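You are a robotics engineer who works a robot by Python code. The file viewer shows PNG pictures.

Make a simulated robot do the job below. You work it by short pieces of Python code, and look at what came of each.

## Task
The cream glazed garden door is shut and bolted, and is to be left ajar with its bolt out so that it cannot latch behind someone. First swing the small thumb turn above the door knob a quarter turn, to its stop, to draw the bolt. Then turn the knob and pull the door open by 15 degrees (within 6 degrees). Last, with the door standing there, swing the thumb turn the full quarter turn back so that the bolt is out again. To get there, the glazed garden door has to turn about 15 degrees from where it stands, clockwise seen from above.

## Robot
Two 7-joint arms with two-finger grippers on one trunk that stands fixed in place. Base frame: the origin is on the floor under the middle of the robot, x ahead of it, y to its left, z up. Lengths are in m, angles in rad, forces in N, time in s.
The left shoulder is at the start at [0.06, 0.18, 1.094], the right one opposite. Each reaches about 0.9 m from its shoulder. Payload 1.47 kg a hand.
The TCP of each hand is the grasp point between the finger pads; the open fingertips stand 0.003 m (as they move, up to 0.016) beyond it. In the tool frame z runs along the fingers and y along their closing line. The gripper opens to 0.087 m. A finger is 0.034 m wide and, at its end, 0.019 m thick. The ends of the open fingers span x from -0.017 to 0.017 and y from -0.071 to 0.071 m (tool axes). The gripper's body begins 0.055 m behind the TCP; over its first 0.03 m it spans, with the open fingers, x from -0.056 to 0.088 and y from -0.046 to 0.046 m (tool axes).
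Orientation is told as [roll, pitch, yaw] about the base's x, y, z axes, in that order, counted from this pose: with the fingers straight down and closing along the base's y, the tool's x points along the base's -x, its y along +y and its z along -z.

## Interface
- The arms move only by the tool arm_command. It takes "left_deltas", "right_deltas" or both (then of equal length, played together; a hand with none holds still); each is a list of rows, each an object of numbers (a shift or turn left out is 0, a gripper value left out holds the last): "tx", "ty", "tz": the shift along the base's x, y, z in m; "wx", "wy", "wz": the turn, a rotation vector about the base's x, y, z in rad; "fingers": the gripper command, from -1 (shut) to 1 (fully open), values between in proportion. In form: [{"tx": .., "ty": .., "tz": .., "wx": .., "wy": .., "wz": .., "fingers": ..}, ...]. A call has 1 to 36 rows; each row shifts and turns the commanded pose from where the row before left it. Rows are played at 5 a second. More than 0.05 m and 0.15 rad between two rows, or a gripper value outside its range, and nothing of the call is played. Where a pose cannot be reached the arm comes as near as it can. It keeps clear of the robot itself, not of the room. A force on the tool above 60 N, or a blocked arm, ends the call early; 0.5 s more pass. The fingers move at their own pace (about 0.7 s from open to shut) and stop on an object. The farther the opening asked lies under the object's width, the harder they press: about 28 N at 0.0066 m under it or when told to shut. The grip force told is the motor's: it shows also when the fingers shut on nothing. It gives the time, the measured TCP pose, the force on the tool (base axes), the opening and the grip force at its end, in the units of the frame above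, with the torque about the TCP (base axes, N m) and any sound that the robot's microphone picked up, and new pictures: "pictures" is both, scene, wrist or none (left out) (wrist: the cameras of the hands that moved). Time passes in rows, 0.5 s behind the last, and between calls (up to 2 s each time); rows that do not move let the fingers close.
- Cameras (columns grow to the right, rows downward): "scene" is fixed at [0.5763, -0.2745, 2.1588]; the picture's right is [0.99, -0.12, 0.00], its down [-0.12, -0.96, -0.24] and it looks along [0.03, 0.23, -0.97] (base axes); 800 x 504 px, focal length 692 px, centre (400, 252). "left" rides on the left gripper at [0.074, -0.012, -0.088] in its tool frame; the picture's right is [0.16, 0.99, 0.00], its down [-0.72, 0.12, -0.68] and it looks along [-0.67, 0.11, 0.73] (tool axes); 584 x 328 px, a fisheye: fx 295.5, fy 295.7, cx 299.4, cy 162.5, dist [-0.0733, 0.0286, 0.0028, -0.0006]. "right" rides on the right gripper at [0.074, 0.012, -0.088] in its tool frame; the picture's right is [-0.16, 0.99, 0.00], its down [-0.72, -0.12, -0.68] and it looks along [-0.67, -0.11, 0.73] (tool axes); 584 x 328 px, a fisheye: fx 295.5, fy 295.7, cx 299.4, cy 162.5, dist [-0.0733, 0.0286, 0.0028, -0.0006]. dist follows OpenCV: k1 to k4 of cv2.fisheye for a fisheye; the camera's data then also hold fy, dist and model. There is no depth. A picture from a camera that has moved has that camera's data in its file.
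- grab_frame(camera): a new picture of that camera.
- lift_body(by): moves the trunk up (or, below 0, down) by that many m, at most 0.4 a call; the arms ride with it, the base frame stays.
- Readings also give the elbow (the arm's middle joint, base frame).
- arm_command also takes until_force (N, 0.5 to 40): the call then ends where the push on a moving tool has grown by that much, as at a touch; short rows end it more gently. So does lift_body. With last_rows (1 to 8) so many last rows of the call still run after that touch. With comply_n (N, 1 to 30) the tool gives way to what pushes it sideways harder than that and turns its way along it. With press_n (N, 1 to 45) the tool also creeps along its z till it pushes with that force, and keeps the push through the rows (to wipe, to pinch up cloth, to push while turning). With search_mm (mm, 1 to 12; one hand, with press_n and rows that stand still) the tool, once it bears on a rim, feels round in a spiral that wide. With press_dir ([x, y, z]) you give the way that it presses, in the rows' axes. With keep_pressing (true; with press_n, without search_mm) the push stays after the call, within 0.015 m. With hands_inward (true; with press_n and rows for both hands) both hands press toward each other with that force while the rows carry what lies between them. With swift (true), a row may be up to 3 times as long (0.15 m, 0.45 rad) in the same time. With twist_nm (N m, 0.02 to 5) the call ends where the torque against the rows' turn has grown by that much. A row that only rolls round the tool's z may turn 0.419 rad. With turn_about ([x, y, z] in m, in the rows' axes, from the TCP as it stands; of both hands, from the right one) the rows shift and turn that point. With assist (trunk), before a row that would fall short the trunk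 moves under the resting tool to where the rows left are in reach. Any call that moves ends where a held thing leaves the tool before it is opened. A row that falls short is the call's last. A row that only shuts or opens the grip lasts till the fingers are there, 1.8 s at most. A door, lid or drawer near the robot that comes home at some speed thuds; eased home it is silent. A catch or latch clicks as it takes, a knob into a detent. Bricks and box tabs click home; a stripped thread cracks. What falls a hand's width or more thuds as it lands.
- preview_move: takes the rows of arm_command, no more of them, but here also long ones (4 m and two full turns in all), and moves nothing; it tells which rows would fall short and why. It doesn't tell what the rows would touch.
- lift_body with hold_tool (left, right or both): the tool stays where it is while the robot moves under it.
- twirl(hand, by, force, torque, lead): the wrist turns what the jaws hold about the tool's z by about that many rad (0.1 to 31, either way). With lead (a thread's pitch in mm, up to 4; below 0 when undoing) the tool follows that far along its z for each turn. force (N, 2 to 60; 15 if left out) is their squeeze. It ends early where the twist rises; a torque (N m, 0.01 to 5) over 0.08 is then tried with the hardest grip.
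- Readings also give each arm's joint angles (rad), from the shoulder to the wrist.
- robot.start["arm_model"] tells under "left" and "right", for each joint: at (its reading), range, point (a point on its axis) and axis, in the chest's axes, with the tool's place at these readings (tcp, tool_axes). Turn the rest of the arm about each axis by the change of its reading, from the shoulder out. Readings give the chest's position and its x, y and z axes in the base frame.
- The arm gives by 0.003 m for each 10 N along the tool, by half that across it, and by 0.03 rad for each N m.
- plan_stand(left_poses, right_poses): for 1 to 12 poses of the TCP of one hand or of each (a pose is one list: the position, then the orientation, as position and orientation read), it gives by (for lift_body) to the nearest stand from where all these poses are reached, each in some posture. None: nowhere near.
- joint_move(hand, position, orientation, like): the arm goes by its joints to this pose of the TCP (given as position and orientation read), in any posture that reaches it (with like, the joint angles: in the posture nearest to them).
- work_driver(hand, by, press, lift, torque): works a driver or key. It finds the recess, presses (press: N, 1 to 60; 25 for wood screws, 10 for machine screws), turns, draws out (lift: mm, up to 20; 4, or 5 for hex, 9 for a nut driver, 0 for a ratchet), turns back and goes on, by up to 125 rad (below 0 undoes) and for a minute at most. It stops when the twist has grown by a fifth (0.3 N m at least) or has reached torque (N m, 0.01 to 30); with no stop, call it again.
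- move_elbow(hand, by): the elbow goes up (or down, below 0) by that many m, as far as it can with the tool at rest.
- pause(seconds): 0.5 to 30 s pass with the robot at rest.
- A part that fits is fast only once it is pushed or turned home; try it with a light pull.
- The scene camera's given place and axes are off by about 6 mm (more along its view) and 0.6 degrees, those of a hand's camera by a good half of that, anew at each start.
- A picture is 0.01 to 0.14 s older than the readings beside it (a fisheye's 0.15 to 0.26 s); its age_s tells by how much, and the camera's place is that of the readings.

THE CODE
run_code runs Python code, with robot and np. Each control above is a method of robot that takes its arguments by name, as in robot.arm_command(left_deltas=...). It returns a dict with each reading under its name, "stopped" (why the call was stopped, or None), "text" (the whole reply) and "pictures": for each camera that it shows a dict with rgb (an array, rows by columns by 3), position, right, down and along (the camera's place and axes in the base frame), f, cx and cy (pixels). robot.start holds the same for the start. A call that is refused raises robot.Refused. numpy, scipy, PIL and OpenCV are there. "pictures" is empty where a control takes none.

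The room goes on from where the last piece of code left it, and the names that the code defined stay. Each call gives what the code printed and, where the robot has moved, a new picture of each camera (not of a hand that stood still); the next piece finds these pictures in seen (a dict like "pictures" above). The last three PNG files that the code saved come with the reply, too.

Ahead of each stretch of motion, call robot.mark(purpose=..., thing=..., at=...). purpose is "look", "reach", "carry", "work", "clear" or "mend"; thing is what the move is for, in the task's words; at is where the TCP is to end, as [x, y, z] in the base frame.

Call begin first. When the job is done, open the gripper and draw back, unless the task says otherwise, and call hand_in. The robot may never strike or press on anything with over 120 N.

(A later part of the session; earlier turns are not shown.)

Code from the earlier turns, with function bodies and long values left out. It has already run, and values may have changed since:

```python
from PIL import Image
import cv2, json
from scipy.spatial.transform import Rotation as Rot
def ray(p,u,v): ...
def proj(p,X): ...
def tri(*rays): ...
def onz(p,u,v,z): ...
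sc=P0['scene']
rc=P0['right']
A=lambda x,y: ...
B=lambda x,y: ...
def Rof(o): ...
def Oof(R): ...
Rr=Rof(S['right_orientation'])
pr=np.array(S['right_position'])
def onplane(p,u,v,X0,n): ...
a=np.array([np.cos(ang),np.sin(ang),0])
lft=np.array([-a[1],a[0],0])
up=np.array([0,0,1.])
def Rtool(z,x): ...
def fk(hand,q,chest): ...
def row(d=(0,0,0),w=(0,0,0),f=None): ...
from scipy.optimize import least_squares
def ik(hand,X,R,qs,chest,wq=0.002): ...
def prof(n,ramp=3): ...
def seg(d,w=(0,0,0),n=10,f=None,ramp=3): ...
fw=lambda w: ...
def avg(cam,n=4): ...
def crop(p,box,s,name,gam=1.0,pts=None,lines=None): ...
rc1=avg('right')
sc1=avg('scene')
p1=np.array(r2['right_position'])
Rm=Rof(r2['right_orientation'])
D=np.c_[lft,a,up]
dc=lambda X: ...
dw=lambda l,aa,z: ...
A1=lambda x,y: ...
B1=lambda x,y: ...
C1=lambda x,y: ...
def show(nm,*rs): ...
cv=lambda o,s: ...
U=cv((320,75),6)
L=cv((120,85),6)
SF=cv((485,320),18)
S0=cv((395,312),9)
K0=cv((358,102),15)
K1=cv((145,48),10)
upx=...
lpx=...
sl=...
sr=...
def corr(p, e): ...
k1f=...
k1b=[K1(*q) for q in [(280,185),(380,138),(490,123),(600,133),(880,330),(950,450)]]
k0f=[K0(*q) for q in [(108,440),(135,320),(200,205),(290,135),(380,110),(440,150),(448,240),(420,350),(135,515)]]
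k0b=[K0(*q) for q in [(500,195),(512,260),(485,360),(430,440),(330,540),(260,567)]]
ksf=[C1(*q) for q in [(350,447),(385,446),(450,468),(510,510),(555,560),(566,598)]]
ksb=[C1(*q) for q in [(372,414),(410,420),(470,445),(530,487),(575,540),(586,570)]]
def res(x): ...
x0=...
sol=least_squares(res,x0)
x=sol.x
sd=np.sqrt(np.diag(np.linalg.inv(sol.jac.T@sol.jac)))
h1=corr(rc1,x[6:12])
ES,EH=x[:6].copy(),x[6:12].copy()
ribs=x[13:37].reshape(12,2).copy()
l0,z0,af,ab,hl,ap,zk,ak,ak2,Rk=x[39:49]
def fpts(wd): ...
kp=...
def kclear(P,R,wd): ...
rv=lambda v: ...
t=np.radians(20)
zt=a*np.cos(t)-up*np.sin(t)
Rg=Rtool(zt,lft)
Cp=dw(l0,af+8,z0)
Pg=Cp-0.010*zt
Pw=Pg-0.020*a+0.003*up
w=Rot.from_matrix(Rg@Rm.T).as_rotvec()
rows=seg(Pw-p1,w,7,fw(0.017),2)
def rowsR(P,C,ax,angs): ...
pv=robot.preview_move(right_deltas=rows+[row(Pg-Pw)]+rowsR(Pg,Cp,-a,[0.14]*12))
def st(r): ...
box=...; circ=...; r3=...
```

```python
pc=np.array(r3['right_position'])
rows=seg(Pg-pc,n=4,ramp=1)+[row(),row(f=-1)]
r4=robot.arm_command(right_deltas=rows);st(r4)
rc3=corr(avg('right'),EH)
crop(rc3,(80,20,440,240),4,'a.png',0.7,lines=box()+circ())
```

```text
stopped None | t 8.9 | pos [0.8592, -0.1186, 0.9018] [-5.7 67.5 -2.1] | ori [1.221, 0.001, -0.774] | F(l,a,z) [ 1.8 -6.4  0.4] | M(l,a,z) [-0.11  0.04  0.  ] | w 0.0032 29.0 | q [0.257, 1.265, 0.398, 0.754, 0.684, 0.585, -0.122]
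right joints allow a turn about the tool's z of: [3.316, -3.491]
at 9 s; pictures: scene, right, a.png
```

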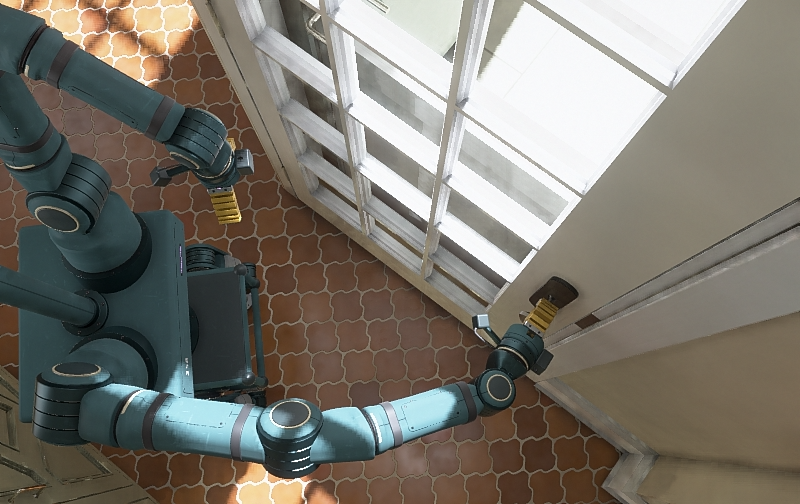

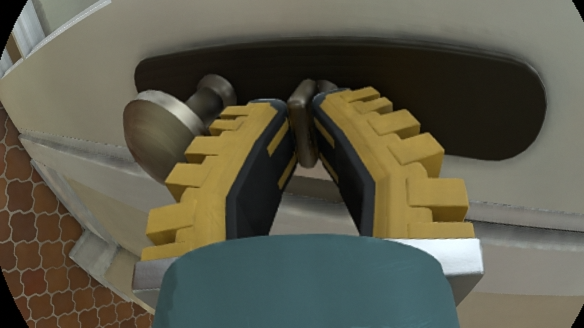

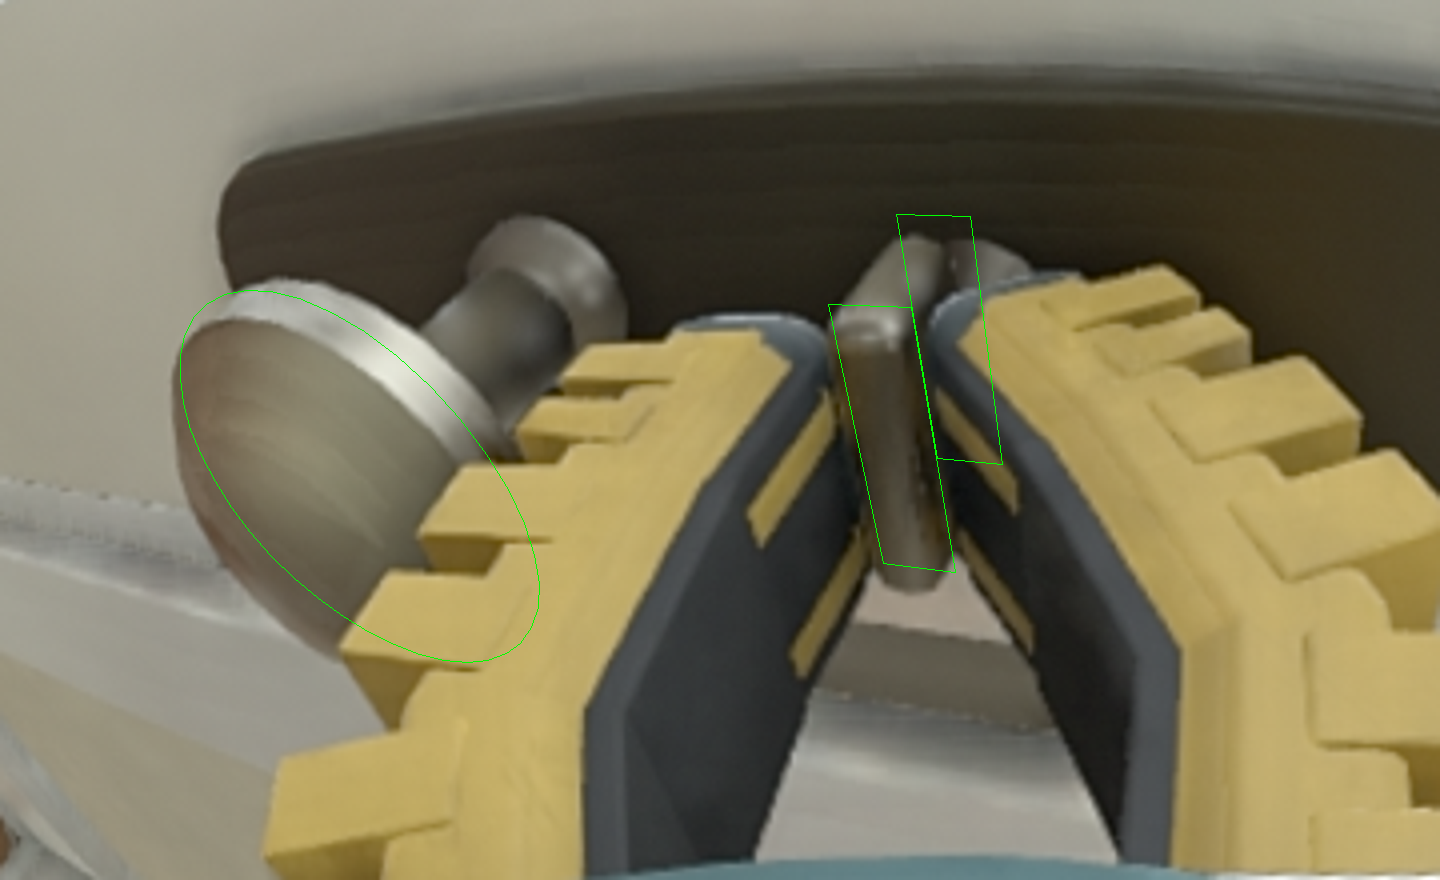

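```python
pc=np.array(r4['right_position']);Rc=Rof(r4['right_orientation']);Rgrip=Rc.copy();Pgrip=pc.copy()
off_t=Rc.T@(D@np.array([0,0.010,-0.001]))
robot.mark(purpose='work',thing='thumb turn',at=[float(v) for v in pc])
rows=[row(w=-a*s) for s in [0.02,0.03,0.04,0.05,0.05,0.05,0.04]]
r5=robot.arm_command(right_deltas=rows,turn_about=[float(v) for v in Rc@off_t],twist_nm=0.4);st(r5)
turned=lambda r,Rref:(D.T@Rot.from_matrix(Rof(r['right_orientation'])@Rref.T).as_rotvec()).round(3)
print(turned(r5,Rgrip))
def box(phi=0):
    Rb=rv(-a*phi);C0=dw(l0,0,z0)
    return [[C0+Rb@(dw(l0+s1*hl,aa,z0+s2*4)-C0) for s1,s2 in [(1,1),(1,-1),(-1,-1),(-1,1),(1,1)]] for aa in (af,ab)]
rc4=corr(avg('right'),EH)
crop(rc4,(80,0,440,240),4,'a.png',0.7,lines=box(-turned(r5,Rgrip)[1])+circ())
```

```text
stopped stopped in row 3 (right hand): the torque grew by the amount asked; the commanded pose is now the measured one | t 9.9 | pos [0.8587, -0.1191, 0.9019] [-5.7 66.8 -2. ] | ori [1.231, -0.01, -0.778] | F(l,a,z) [ 0.7 -0.7  0.7] | M(l,a,z) [-0.18  0.11  0.03] | w 0.0003 28.5 | q [0.269, 1.26, 0.417, 0.777, 0.693, 0.564, -0.155]
right joints allow a turn about the tool's z of: [3.316, -3.491]
stopped in row 3 (right hand): the torque grew by the amount asked; the commanded pose is now the measured one
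[-0.01  -0.011 -0.004]
at 10 s; pictures: scene, a.png
```

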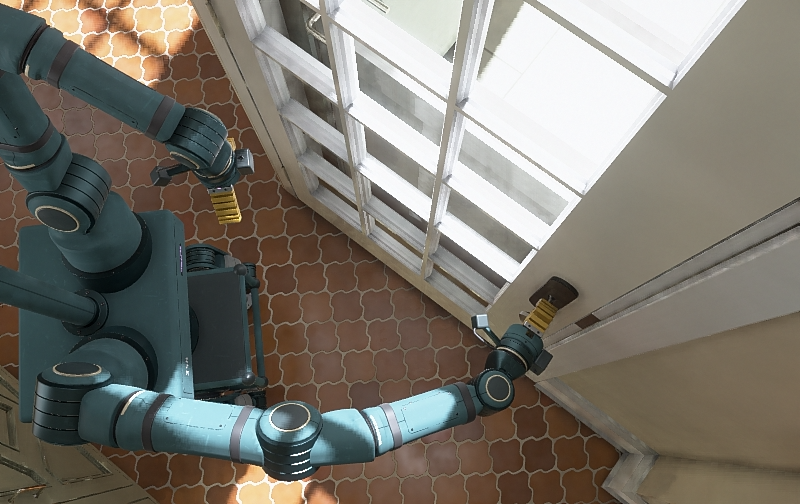

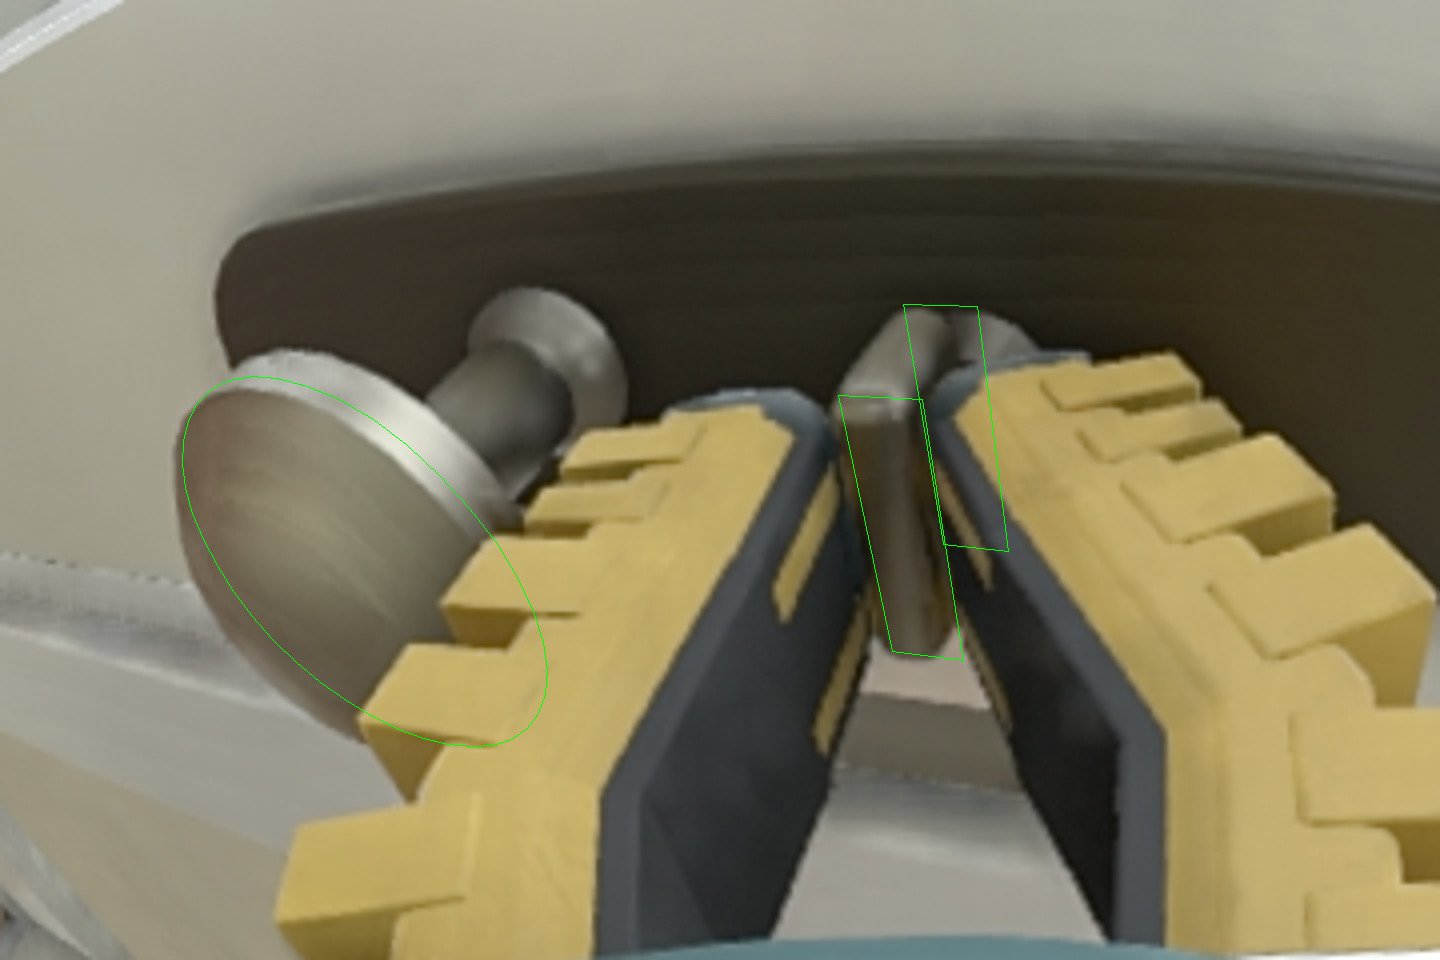

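```python
def Rturn(phi,th,aa=a):
    ll=np.cross(up,aa)
    rho=np.arctan2(np.sin(phi),np.cos(phi)*np.cos(th))
    z=aa*np.cos(th)-up*np.sin(th); xx=np.cos(rho)*ll+np.sin(rho)*(up*np.cos(th)+aa*np.sin(th))
    return Rtool(z,xx)
thf=lambda phi:np.radians(np.interp(np.degrees(phi),[0,35,85],[19.5,19.5,12]))
pc=np.array(r5['right_position']);Rc=Rof(r5['right_orientation'])
phis=np.cumsum([0.02,0.04,0.06,0.08]+[0.1]*11+[0.08,0.06,0.05,0.04,0.03,0.03,0.03,0.03,0.03,0.03])
C=pc+Rc@off_t
rows=[];prow=[];Rp=Rturn(0,thf(0));Pp=pc;cl=[]
for ph in phis:
    Rn=Rturn(ph,thf(ph));w=Rot.from_matrix(Rn@Rp.T).as_rotvec();Pn=C-Rn@off_t
    rows.append(row(w=w));prow.append(row(Pn-Pp,w));Rp=Rn;Pp=Pn;cl.append(kclear(Pn,Rn,6))
print(phis[-1],cl)
pv=robot.preview_move(right_deltas=prow);print(pv['text'])
if 'every row' in pv['text']:
    robot.mark(purpose='work',thing='thumb turn',at=[float(v) for v in Pn])
    r6=robot.arm_command(right_deltas=rows,turn_about=[float(v) for v in Rc@off_t],twist_nm=0.5);st(r6)
    def phi_of(r,aa=a):
        xx=Rof(r['right_orientation'])[:,0];return np.arctan2(xx[2],xx@np.cross(up,aa))
    print(np.degrees(phi_of(r6)))
    rc5=corr(avg('right'),EH)
    crop(rc5,(80,0,500,260),3,'a.png',0.7,lines=box(-phi_of(r6))+circ())
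```

```text
1.7100000000000004 [7.0, 6.9, 6.6, 5.8, 4.3, 3.3, 3.2, 3.9, 4.8, 6.4, 8.5, 11.0, 13.8, 16.8, 20.0, 22.2, 23.6, 24.7, 25.6, 25.7, 25.1, 24.6, 24.2, 23.7, 23.1]
every row is in reach
stopped stopped in row 25 (right hand): the torque grew by the amount asked; the commanded pose is now the measured one | t 15.7 | pos [0.8575, -0.1182, 0.9003] [-4.2 66.6 -3.6] | ori [-0.24, 1.347, -2.586] | F(l,a,z) [ 0.1 -1.6  0.4] | M(l,a,z) [ 0.02 -0.32  0.03] | w 0.0 28.4 | q [0.258, 1.272, 0.323, 0.794, 1.059, 0.639, 1.197]
right joints allow a turn about the tool's z of: [1.745, -4.887]
stopped in row 25 (right hand): the torque grew by the amount asked; the commanded pose is now the measured one
93.04744216658565
at 16 s; pictures: scene, right, a.png
```

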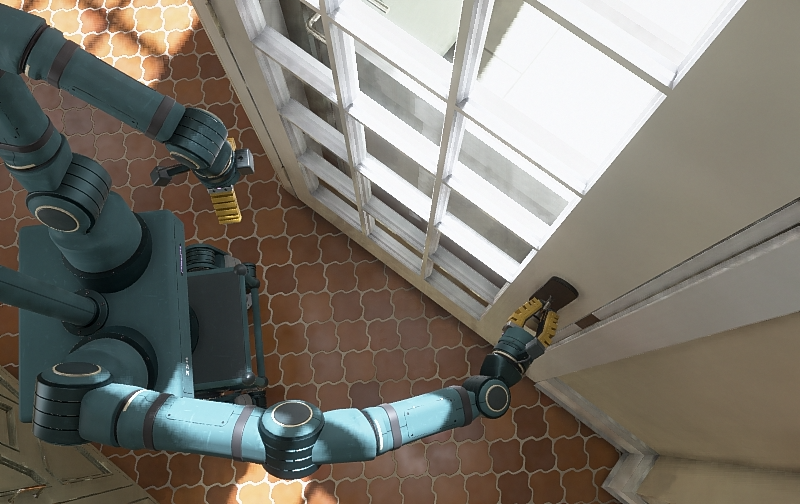

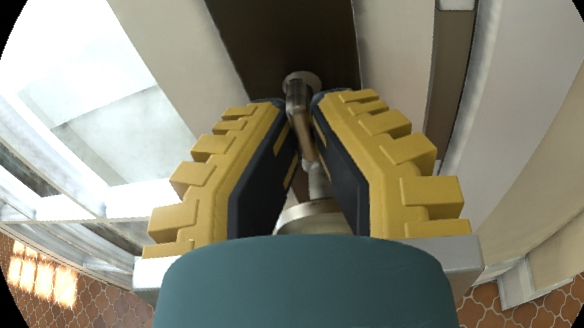

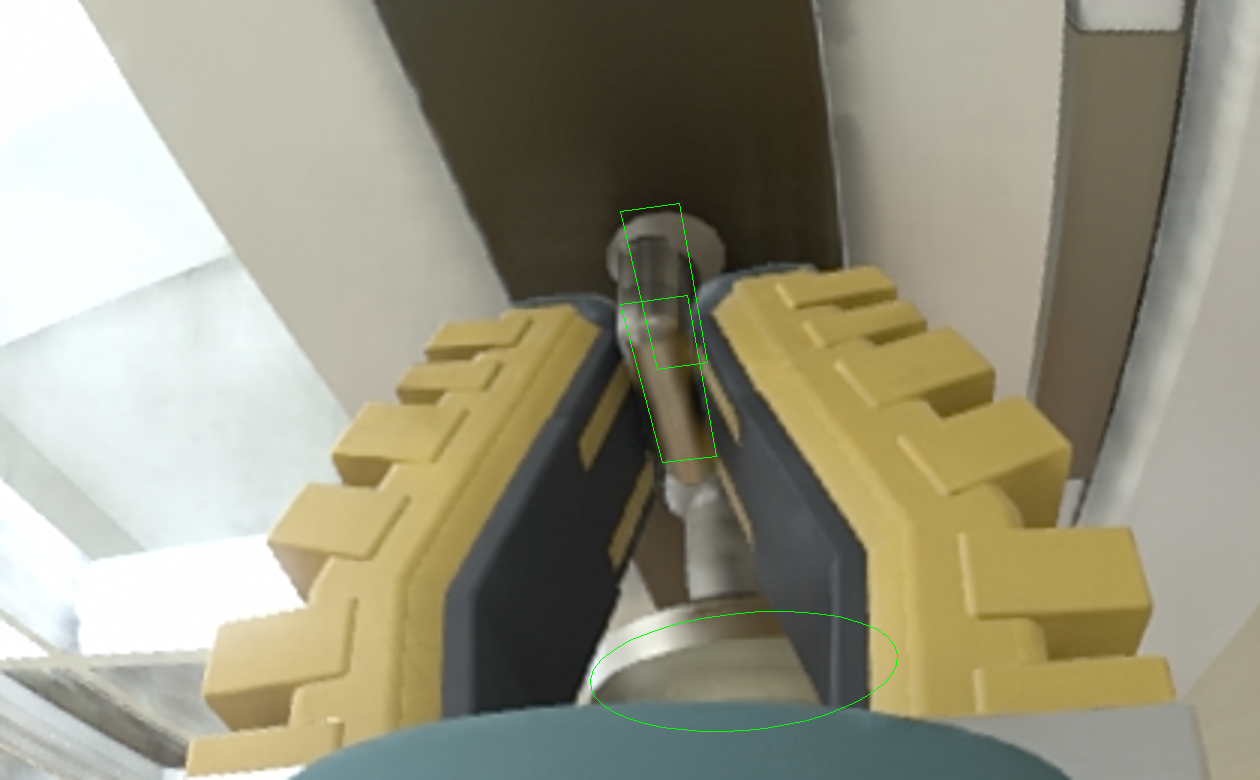

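```python
sc2=avg('scene')
def shift(pa,pb,bx):
    g=lambda p:p['rgb'][bx[1]:bx[3],bx[0]:bx[2]].mean(2).astype(np.float32)
    W=np.eye(2,3,dtype=np.float32);_,W=cv2.findTransformECC(g(pa),g(pb),W,cv2.MOTION_TRANSLATION);return W[:,2]
print('plate',shift(sc1,sc2,(560,270,590,300)),'bar',shift(sc1,sc2,(570,175,600,205)),'frame',shift(sc1,sc2,(585,315,615,335)))
pc=np.array(r6['right_position']);Rc=Rof(r6['right_orientation'])
Rk_=Rturn(np.pi/2,0.0);Pk=dw(l0,58,zk)
w=Rot.from_matrix(Rk_@Rc.T).as_rotvec()
rows=seg(Pk-pc,w,6,1.0,2)
pv=robot.preview_move(right_deltas=rows+[row(w=-a*1.3)]);print(pv['text'])
if 'every row' in pv['text']:
    robot.mark(purpose='reach',thing='door knob',at=[float(v) for v in Pk])
    r7=robot.arm_command(right_deltas=[row(f=1.0)]+rows);st(r7)
    rc6=corr(avg('right'),EH);sc3=corr(avg('scene'),ES)
    crop(rc6,(80,0,520,260),3,'a.png',0.7,lines=box(-np.pi/2)+circ())
    crop(sc3,(470,265,600,395),8,'b.png',0.7,lines=box(-np.pi/2)+circ())
```

```text
plate [0.0614 0.1208] bar [-0.0034 -0.0054] frame [ 0.0598 -0.015 ]
every row is in reach
stopped None | t 18.2 | pos [0.8525, -0.1249, 0.8375] [ -5.4  58.3 -66.4] | ori [-1.498, 1.561, 2.439] | F(l,a,z) [0.5 0.2 0.4] | M(l,a,z) [ 0.    0.   -0.03] | w 0.0868 0.1 | q [0.365, 1.494, 0.506, 0.668, 1.155, 0.761, 0.864]
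right joints allow a turn about the tool's z of: [2.094, -4.014]
at 18 s; pictures: scene, right, a.png, b.png
```

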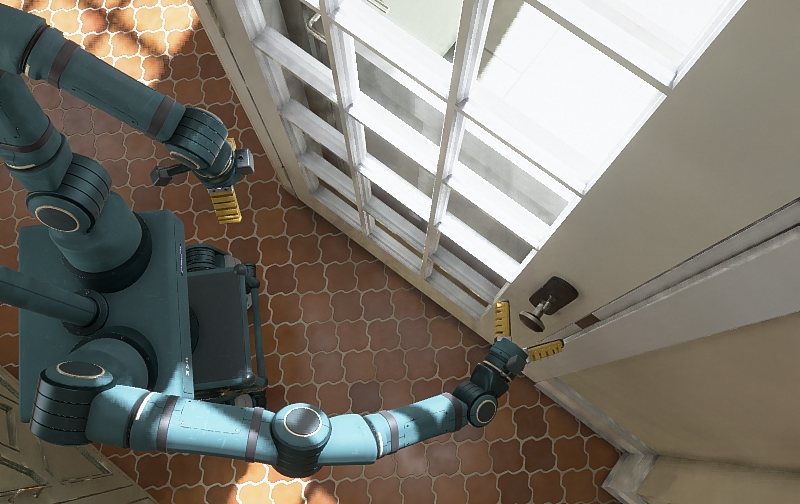

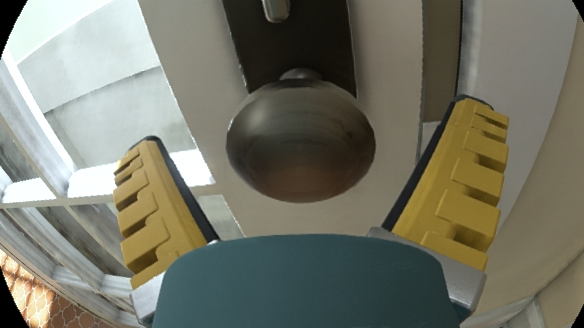

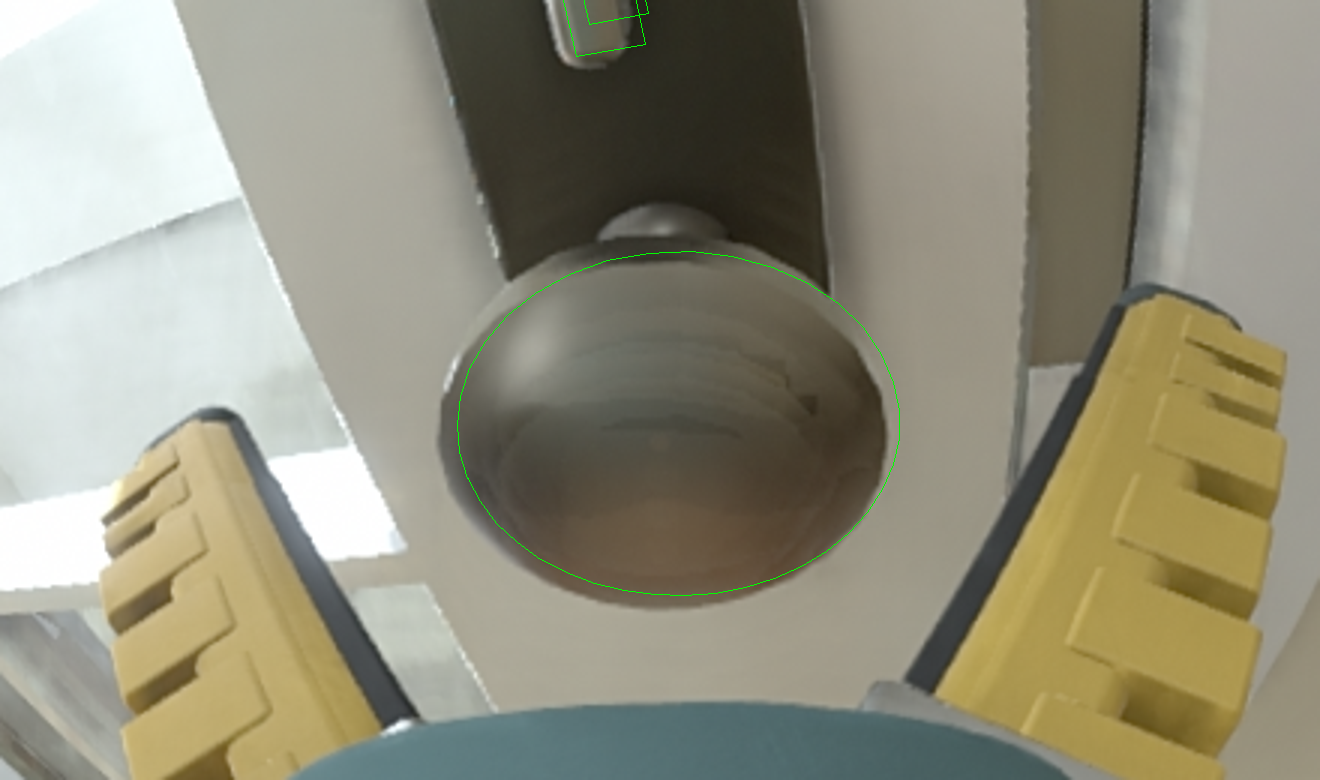

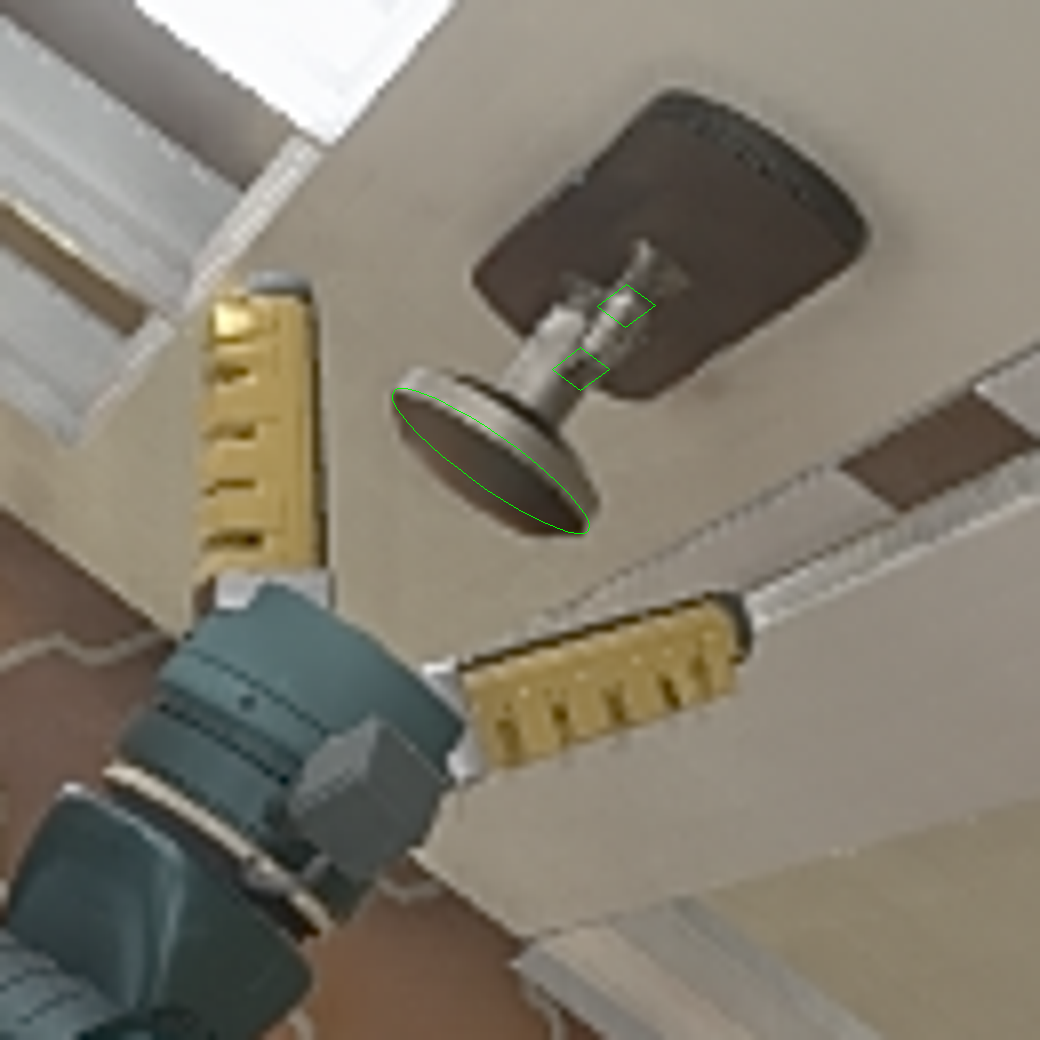

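```python
rows=[row(D@np.array([0.002,0.001,0])),row(f=-1),row()]
r8=robot.arm_command(right_deltas=rows);st(r8)
rc7=corr(avg('right'),EH);sc4=corr(avg('scene'),ES)
crop(rc7,(80,0,520,260),3,'a.png',0.7,lines=circ())
crop(sc4,(470,265,600,395),8,'b.png',0.7)
```

```text
stopped None | t 19.7 | pos [0.8519, -0.1236, 0.8369] [ -4.   58.8 -67. ] | ori [-1.585, 1.561, 2.341] | F(l,a,z) [-3.1  0.3  0.2] | M(l,a,z) [0.09 0.11 0.01] | w 0.0528 26.8 | q [0.368, 1.491, 0.517, 0.686, 1.164, 0.747, 0.841]
right joints allow a turn about the tool's z of: [2.094, -4.014]
at 20 s; pictures: scene, right, a.png, b.png
```

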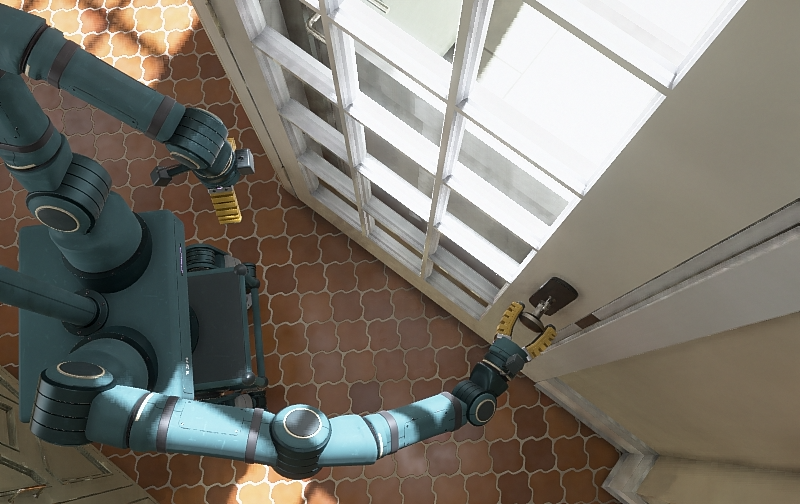

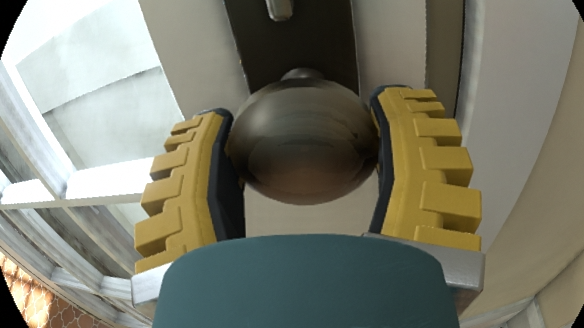

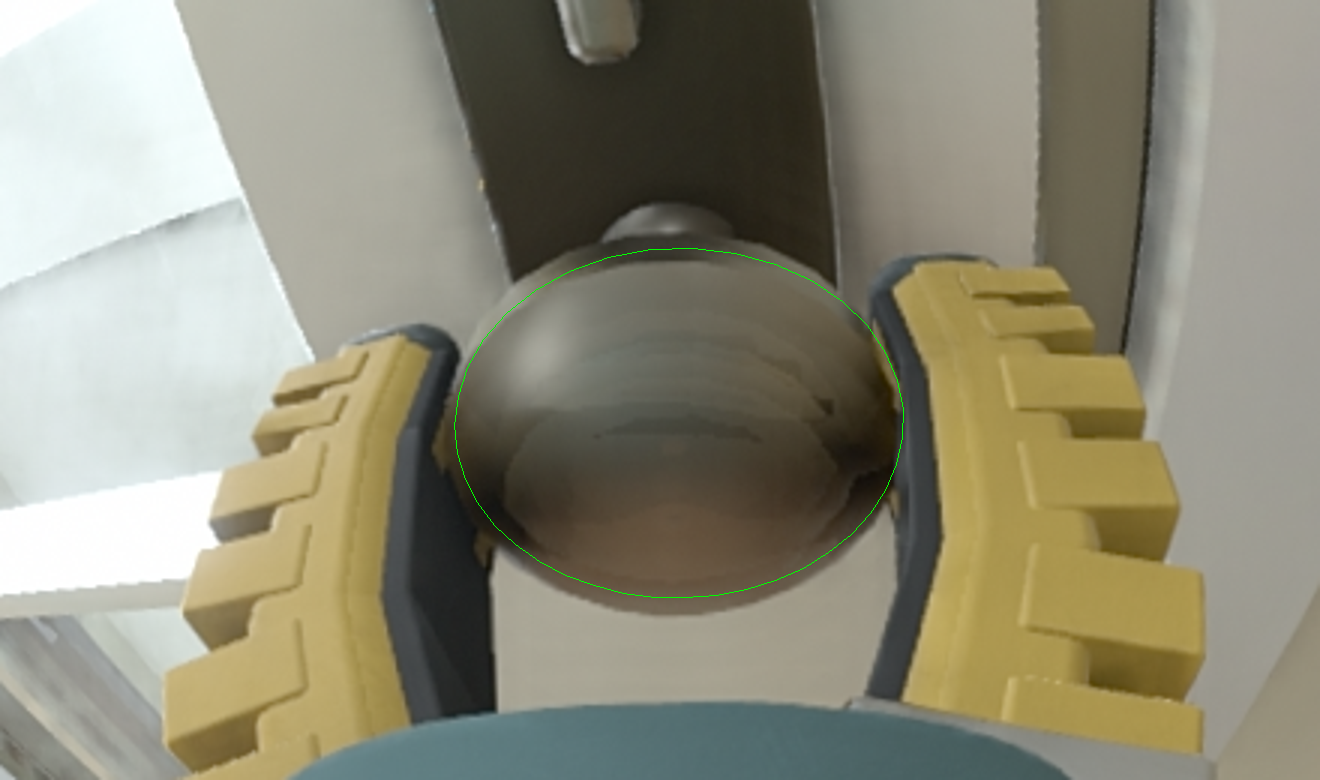

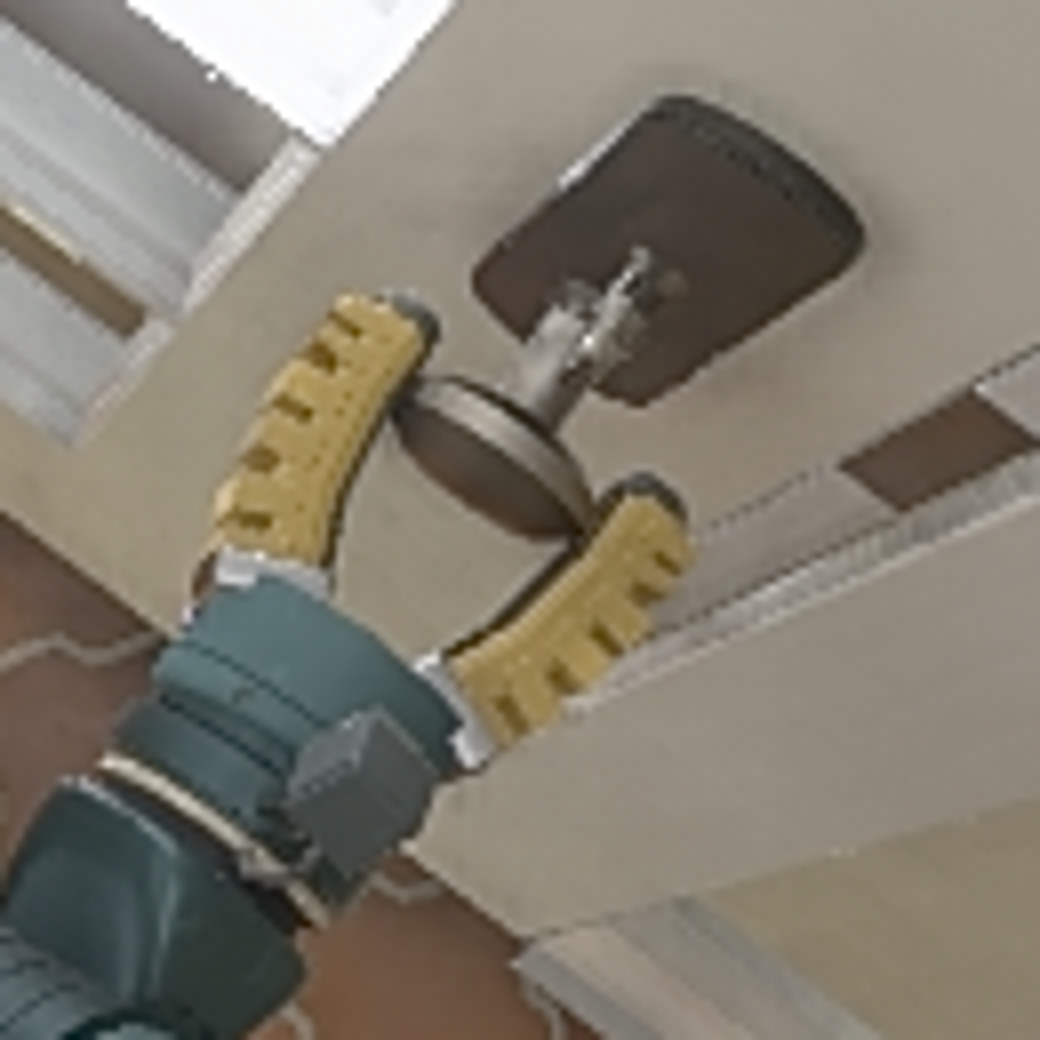

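```python
pc=np.array(r8['right_position']);Rk0=Rof(r8['right_orientation']);Pk0=pc.copy()
steps=[0.03,0.05,0.07]+[0.08]*6+[0.06]*4+[0.05]*4
rows=[row(w=a*s) for s in steps];rows[0].update(row(-0.001*lft,a*steps[0]))
pv=robot.preview_move(right_deltas=rows);print(pv['text'],sum(steps))
robot.mark(purpose='work',thing='door knob',at=[float(v) for v in pc])
r9=robot.arm_command(right_deltas=rows,twist_nm=0.8);st(r9);print(turned(r9,Rk0))
```

```text
every row is in reach 1.07
stopped stopped in row 5 (right hand): the torque grew by the amount asked; the commanded pose is now the measured one | t 21.8 | pos [0.8527, -0.1235, 0.8383] [ -4.5  59.4 -65.6] | ori [-1.595, 1.385, 2.339] | F(l,a,z) [-0.7  0.3  1. ] | M(l,a,z) [ 0.02  0.12 -0.02] | w 0.0533 26.7 | q [0.363, 1.491, 0.504, 0.679, 1.178, 0.757, 1.018]
right joints allow a turn about the tool's z of: [1.92, -4.189]
stopped in row 5 (right hand): the torque grew by the amount asked; the commanded pose is now the measured one
[-0.005  0.176  0.008]
at 22 s; pictures: scene, right
```

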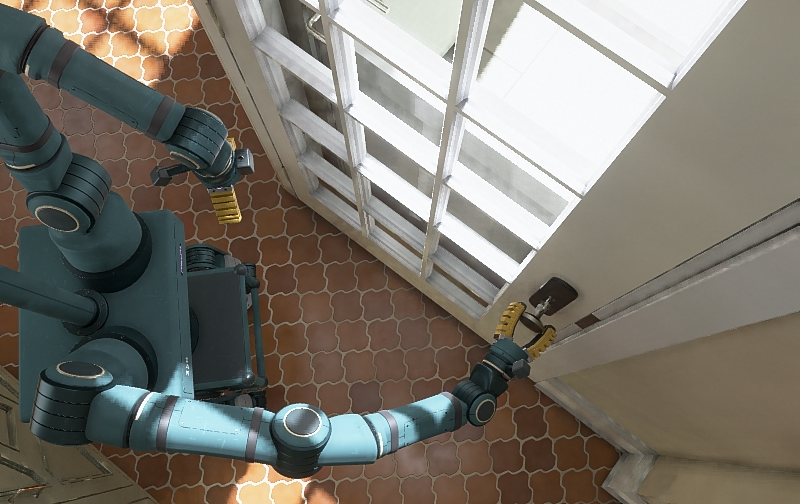

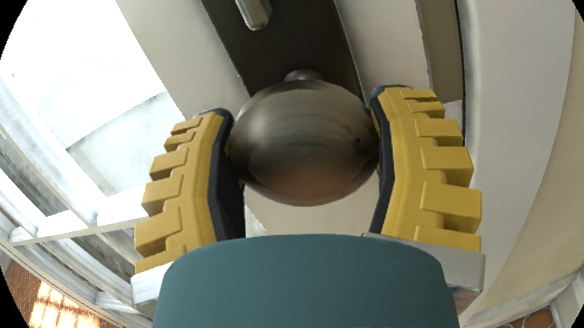

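```python
rc8=corr(avg('right',8),EH)
def front(p,a0,cl,cz,half,name=None,n=500,gam=0.6):
    out=np.zeros((n,n,2),np.float32)
    ls=np.linspace(cl+half,cl-half,n);zs=np.linspace(cz+half,cz-half,n)
    LL,ZZ=np.meshgrid(ls,zs);AA=a0(LL,ZZ)
    X=p1+(np.stack([LL,AA,ZZ],-1)@D.T)/1000
    c=(X-p['position'])@np.c_[p['right'],p['down'],p['along']]
    r=np.hypot(c[...,0],c[...,1]);th=np.arctan2(r,c[...,2]);k=p['dist'];td=th*(1+k[0]*th**2+k[1]*th**4+k[2]*th**6+k[3]*th**8)
    im=cv2.remap(p['rgb'].astype(np.float32),(p['cx']+p['f']*td*c[...,0]/r).astype(np.float32),(p['cy']+p['fy']*td*c[...,1]/r).astype(np.float32),cv2.INTER_CUBIC)
    return im
dome=lambda LL,ZZ:ak-1-8*np.sqrt(np.clip(1-((LL+4)**2+(ZZ-zk)**2)/Rk**2,0,1))
ims=[front(p,dome,-4,zk,32) for p in (rc7,rc8)]
ims=[np.clip(128+8*(i.mean(2)-cv2.GaussianBlur(i.mean(2),(0,0),14)),0,255) for i in ims]
Image.fromarray(np.hstack(ims).astype(np.uint8)).save('a.png')
```

```text
at 22 s; pictures: a.png
```

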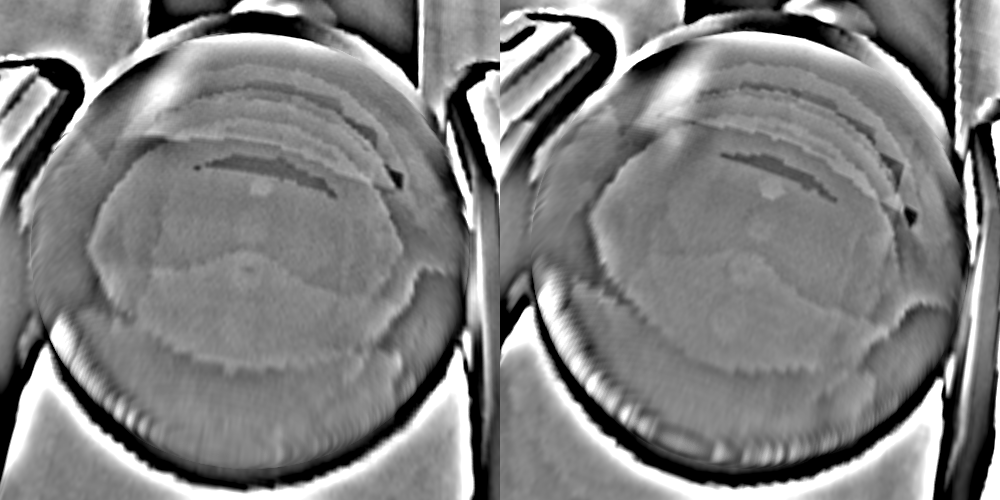

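```python
Rk1=Rof(r9['right_orientation'])
steps=[0.03,0.05,0.07]+[0.08]*7+[0.06]*4+[0.05]*4
rows=[row(w=-a*s) for s in steps]
r10=robot.arm_command(right_deltas=rows,twist_nm=0.75);st(r10);print(turned(r10,Rk1))
```

```text
stopped stopped in row 16 (right hand): the torque grew by the amount asked; the commanded pose is now the measured one | t 25.3 | pos [0.8531, -0.1237, 0.8378] [ -5.   59.6 -66.1] | ori [1.573, 0.828, -0.781] | F(l,a,z) [-1.2  0.1 -0.5] | M(l,a,z) [-0.06  0.24 -0.08] | w 0.0533 26.1 | q [0.387, 1.504, 0.59, 0.677, 1.077, 0.728, 0.112]
right joints allow a turn about the tool's z of: [2.967, -3.316]
stopped in row 16 (right hand): the torque grew by the amount asked; the commanded pose is now the measured one
[ 0.004 -0.929 -0.006]
at 25 s; pictures: scene, right
```

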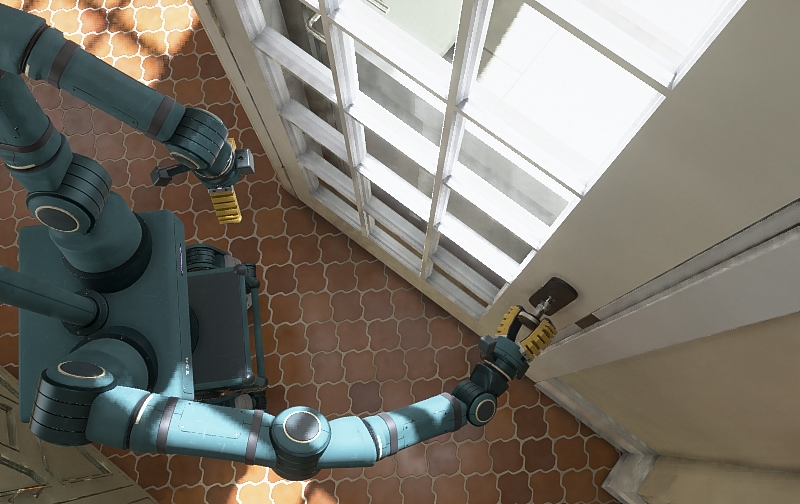

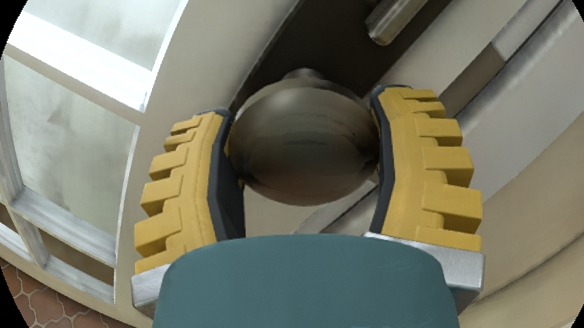

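```python
scc=corr(sc1,ES)
H=onz(scc,220+468/6-.5,60+830/6-.5,0.01);Fe=onz(scc,440+422/6-.5,290+410/6-.5,0.01)
print(H,Fe,dc(H),dc(Fe),np.degrees(np.arctan2(*(Fe-H)[[1,0]])))
def arc(P,R,dths,rolls=None):
    out=[]
    for i,d in enumerate(dths):
        Z=rv(-up*d);Hh=np.array([H[0],H[1],P[2]]);P2=Hh+Z@(P-Hh);R2=Z@R
        if rolls is not None: R2=rv(R2[:,2]*rolls[i])@R2
        out.append(row(P2-P,Rot.from_matrix(R2@R.T).as_rotvec()));P,R=P2,R2
    return out,P,R
pc=np.array(r10['right_position']);Rc=Rof(r10['right_orientation']);Pshut=pc.copy();Rshut=Rc.copy()
full,Pe,Re=arc(pc,Rc,np.radians(15)*prof(16),0.8*prof(16))
pv=robot.preview_move(right_deltas=full);print(pv['text'],Pe)
rows,_,_=arc(pc,Rc,np.radians(2.0)*prof(8,2))
if 'every row' in pv['text']:
    robot.mark(purpose='work',thing='glazed garden door',at=[float(v) for v in Pe])
    r11=robot.arm_command(right_deltas=rows,until_force=18);st(r11)
```

```text
[0.3374 0.4635 0.01  ] [ 0.9394 -0.1351  0.01  ] [ 774.5234  115.023  -893.9   ] [ -74.3962  112.0684 -893.9   ] -44.83941314602066
every row is in reach [ 0.6836 -0.2372  0.8378]
stopped None | t 27.3 | pos [0.8314, -0.1427, 0.8367] [ -2.9  30.8 -67.2] | ori [1.577, 0.824, -0.813] | F(l,a,z) [-2.2  1.  -0.1] | M(l,a,z) [ 0.01  0.24 -0.12] | w 0.0533 26.6 | q [0.501, 1.435, 0.668, 0.906, 1.141, 0.649, -0.061]
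right joints allow a turn about the tool's z of: [3.142, -3.84]
at 27 s; pictures: scene, right
```

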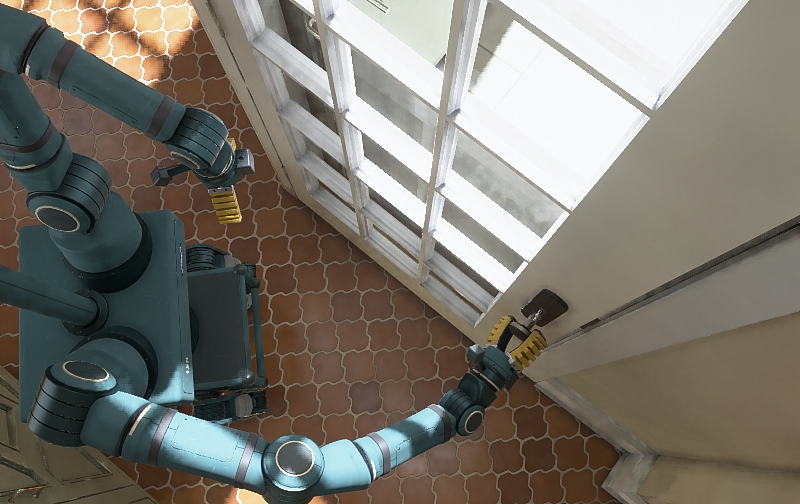

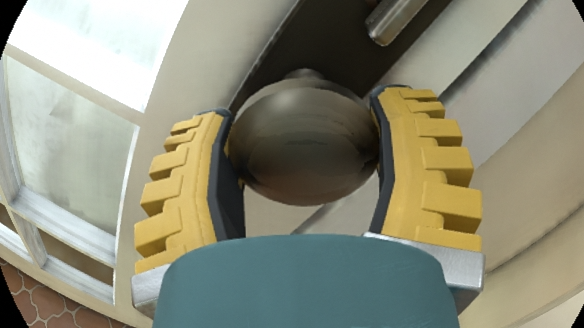

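```python
def doorang(P):
    u=(Pshut-H)[:2];v=(np.array(P)-H)[:2];return -np.arctan2(u[0]*v[1]-u[1]*v[0],u@v)
pc=np.array(r11['right_position']);Rc=Rof(r11['right_orientation'])
rem=np.radians(14.9)-doorang(pc);print(np.degrees(rem))
rows,Pe,Re=arc(pc,Rc,rem*prof(20,6),np.r_[np.zeros(8),0.75*prof(12,3)])
pv=robot.preview_move(right_deltas=rows);print(pv['text'],Pe)
if 'every row' in pv['text']:
    r12=robot.arm_command(right_deltas=rows);st(r12);print(np.degrees(doorang(r12['right_position'])))
```

```text
12.786152348606608
every row is in reach [ 0.685  -0.237   0.8367]
stopped None | t 31.6 | pos [0.6852, -0.236, 0.8377] [  35.6 -138.3  -66.2] | ori [-3.051, 1.568, 0.62] | F(l,a,z) [-1.1 -0.  -0.5] | M(l,a,z) [-0.06  0.1  -0.17] | w 0.0533 26.9 | q [1.107, 1.344, 1.012, 1.716, 1.719, 0.403, -0.281]
right joints allow a turn about the tool's z of: [4.712, -2.967]
14.854439375167034
at 32 s; pictures: scene, right
```

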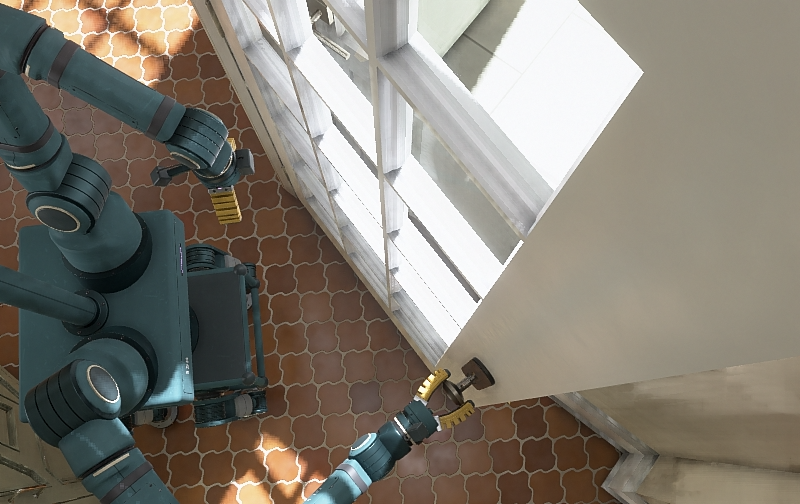

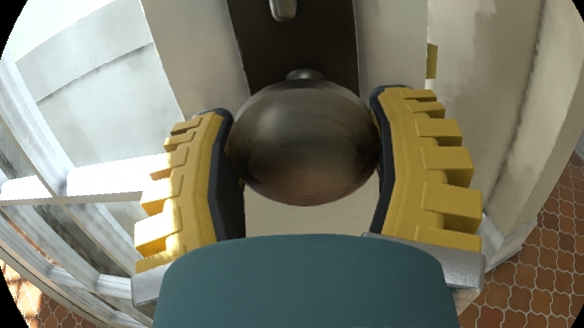

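```python
sc5=corr(avg('scene'),ES)
dl=doorang(r12['right_position'])+np.radians(0.07);Z=rv(-up*dl);a2=Z@a;l2=Z@lft;D2=Z@D
dw2=lambda l,aa,z:H+Z@(dw(l,aa,z)-H)
dc2=lambda X:dc(H+Z.T@(np.array(X)-H))
pc=np.array(r12['right_position']);Rc=Rof(r12['right_orientation']);print(dc2(pc))
Pt=dw2(dc2(pc)[0],68.5,-2.5);Rt=Rturn(np.pi/2,np.radians(12),a2)
w=Rot.from_matrix(Rt@Rc.T).as_rotvec()
rows=seg(Pt-pc,w,6,None,2)
rows[-1]['fingers']=fw(0.025)
pv=robot.preview_move(right_deltas=rows);print(pv['text'],Pt)
if 'every row' in pv['text']:
    robot.mark(purpose='reach',thing='thumb turn',at=[float(v) for v in Pt])
    r13=robot.arm_command(right_deltas=[row(f=0.8)]+rows);st(r13);print(dc2(r13['right_position']))
    rot=lambda Ls:[[H+Z@(X-H) for X in L_] for L_ in Ls]
    rc9=corr(avg('right'),EH);sc6=corr(avg('scene'),ES)
    crop(rc9,(80,0,520,260),3,'a.png',0.7,lines=rot(box(-np.pi/2)+circ()))
    crop(sc6,(400,330,520,450),8,'b.png',0.7,lines=rot(box(-np.pi/2)+circ()))
    print('door shift px',shift(sc5,sc6,(620,50,660,90)))
```

```text
[ -4.7268  60.5532 -66.2   ]
every row is in reach [ 0.6921 -0.232   0.9014]
stopped None | t 34.3 | pos [0.692, -0.2313, 0.9018] [  34.1 -130.2   -2.1] | ori [-0.008, 1.364, -2.615] | F(l,a,z) [ 0.9 -0.3  0.1] | M(l,a,z) [ 0.01 -0.01  0.  ] | w 0.0268 4.6 | q [1.004, 1.045, 0.97, 1.789, 2.115, 0.253, -0.367]
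right joints allow a turn about the tool's z of: [4.189, -3.142]
heard: thud
[-4.1191 68.797  -2.1   ]
door shift px [ 0.1341 -0.0608]
at 34 s; pictures: scene, right, a.png, b.png
```

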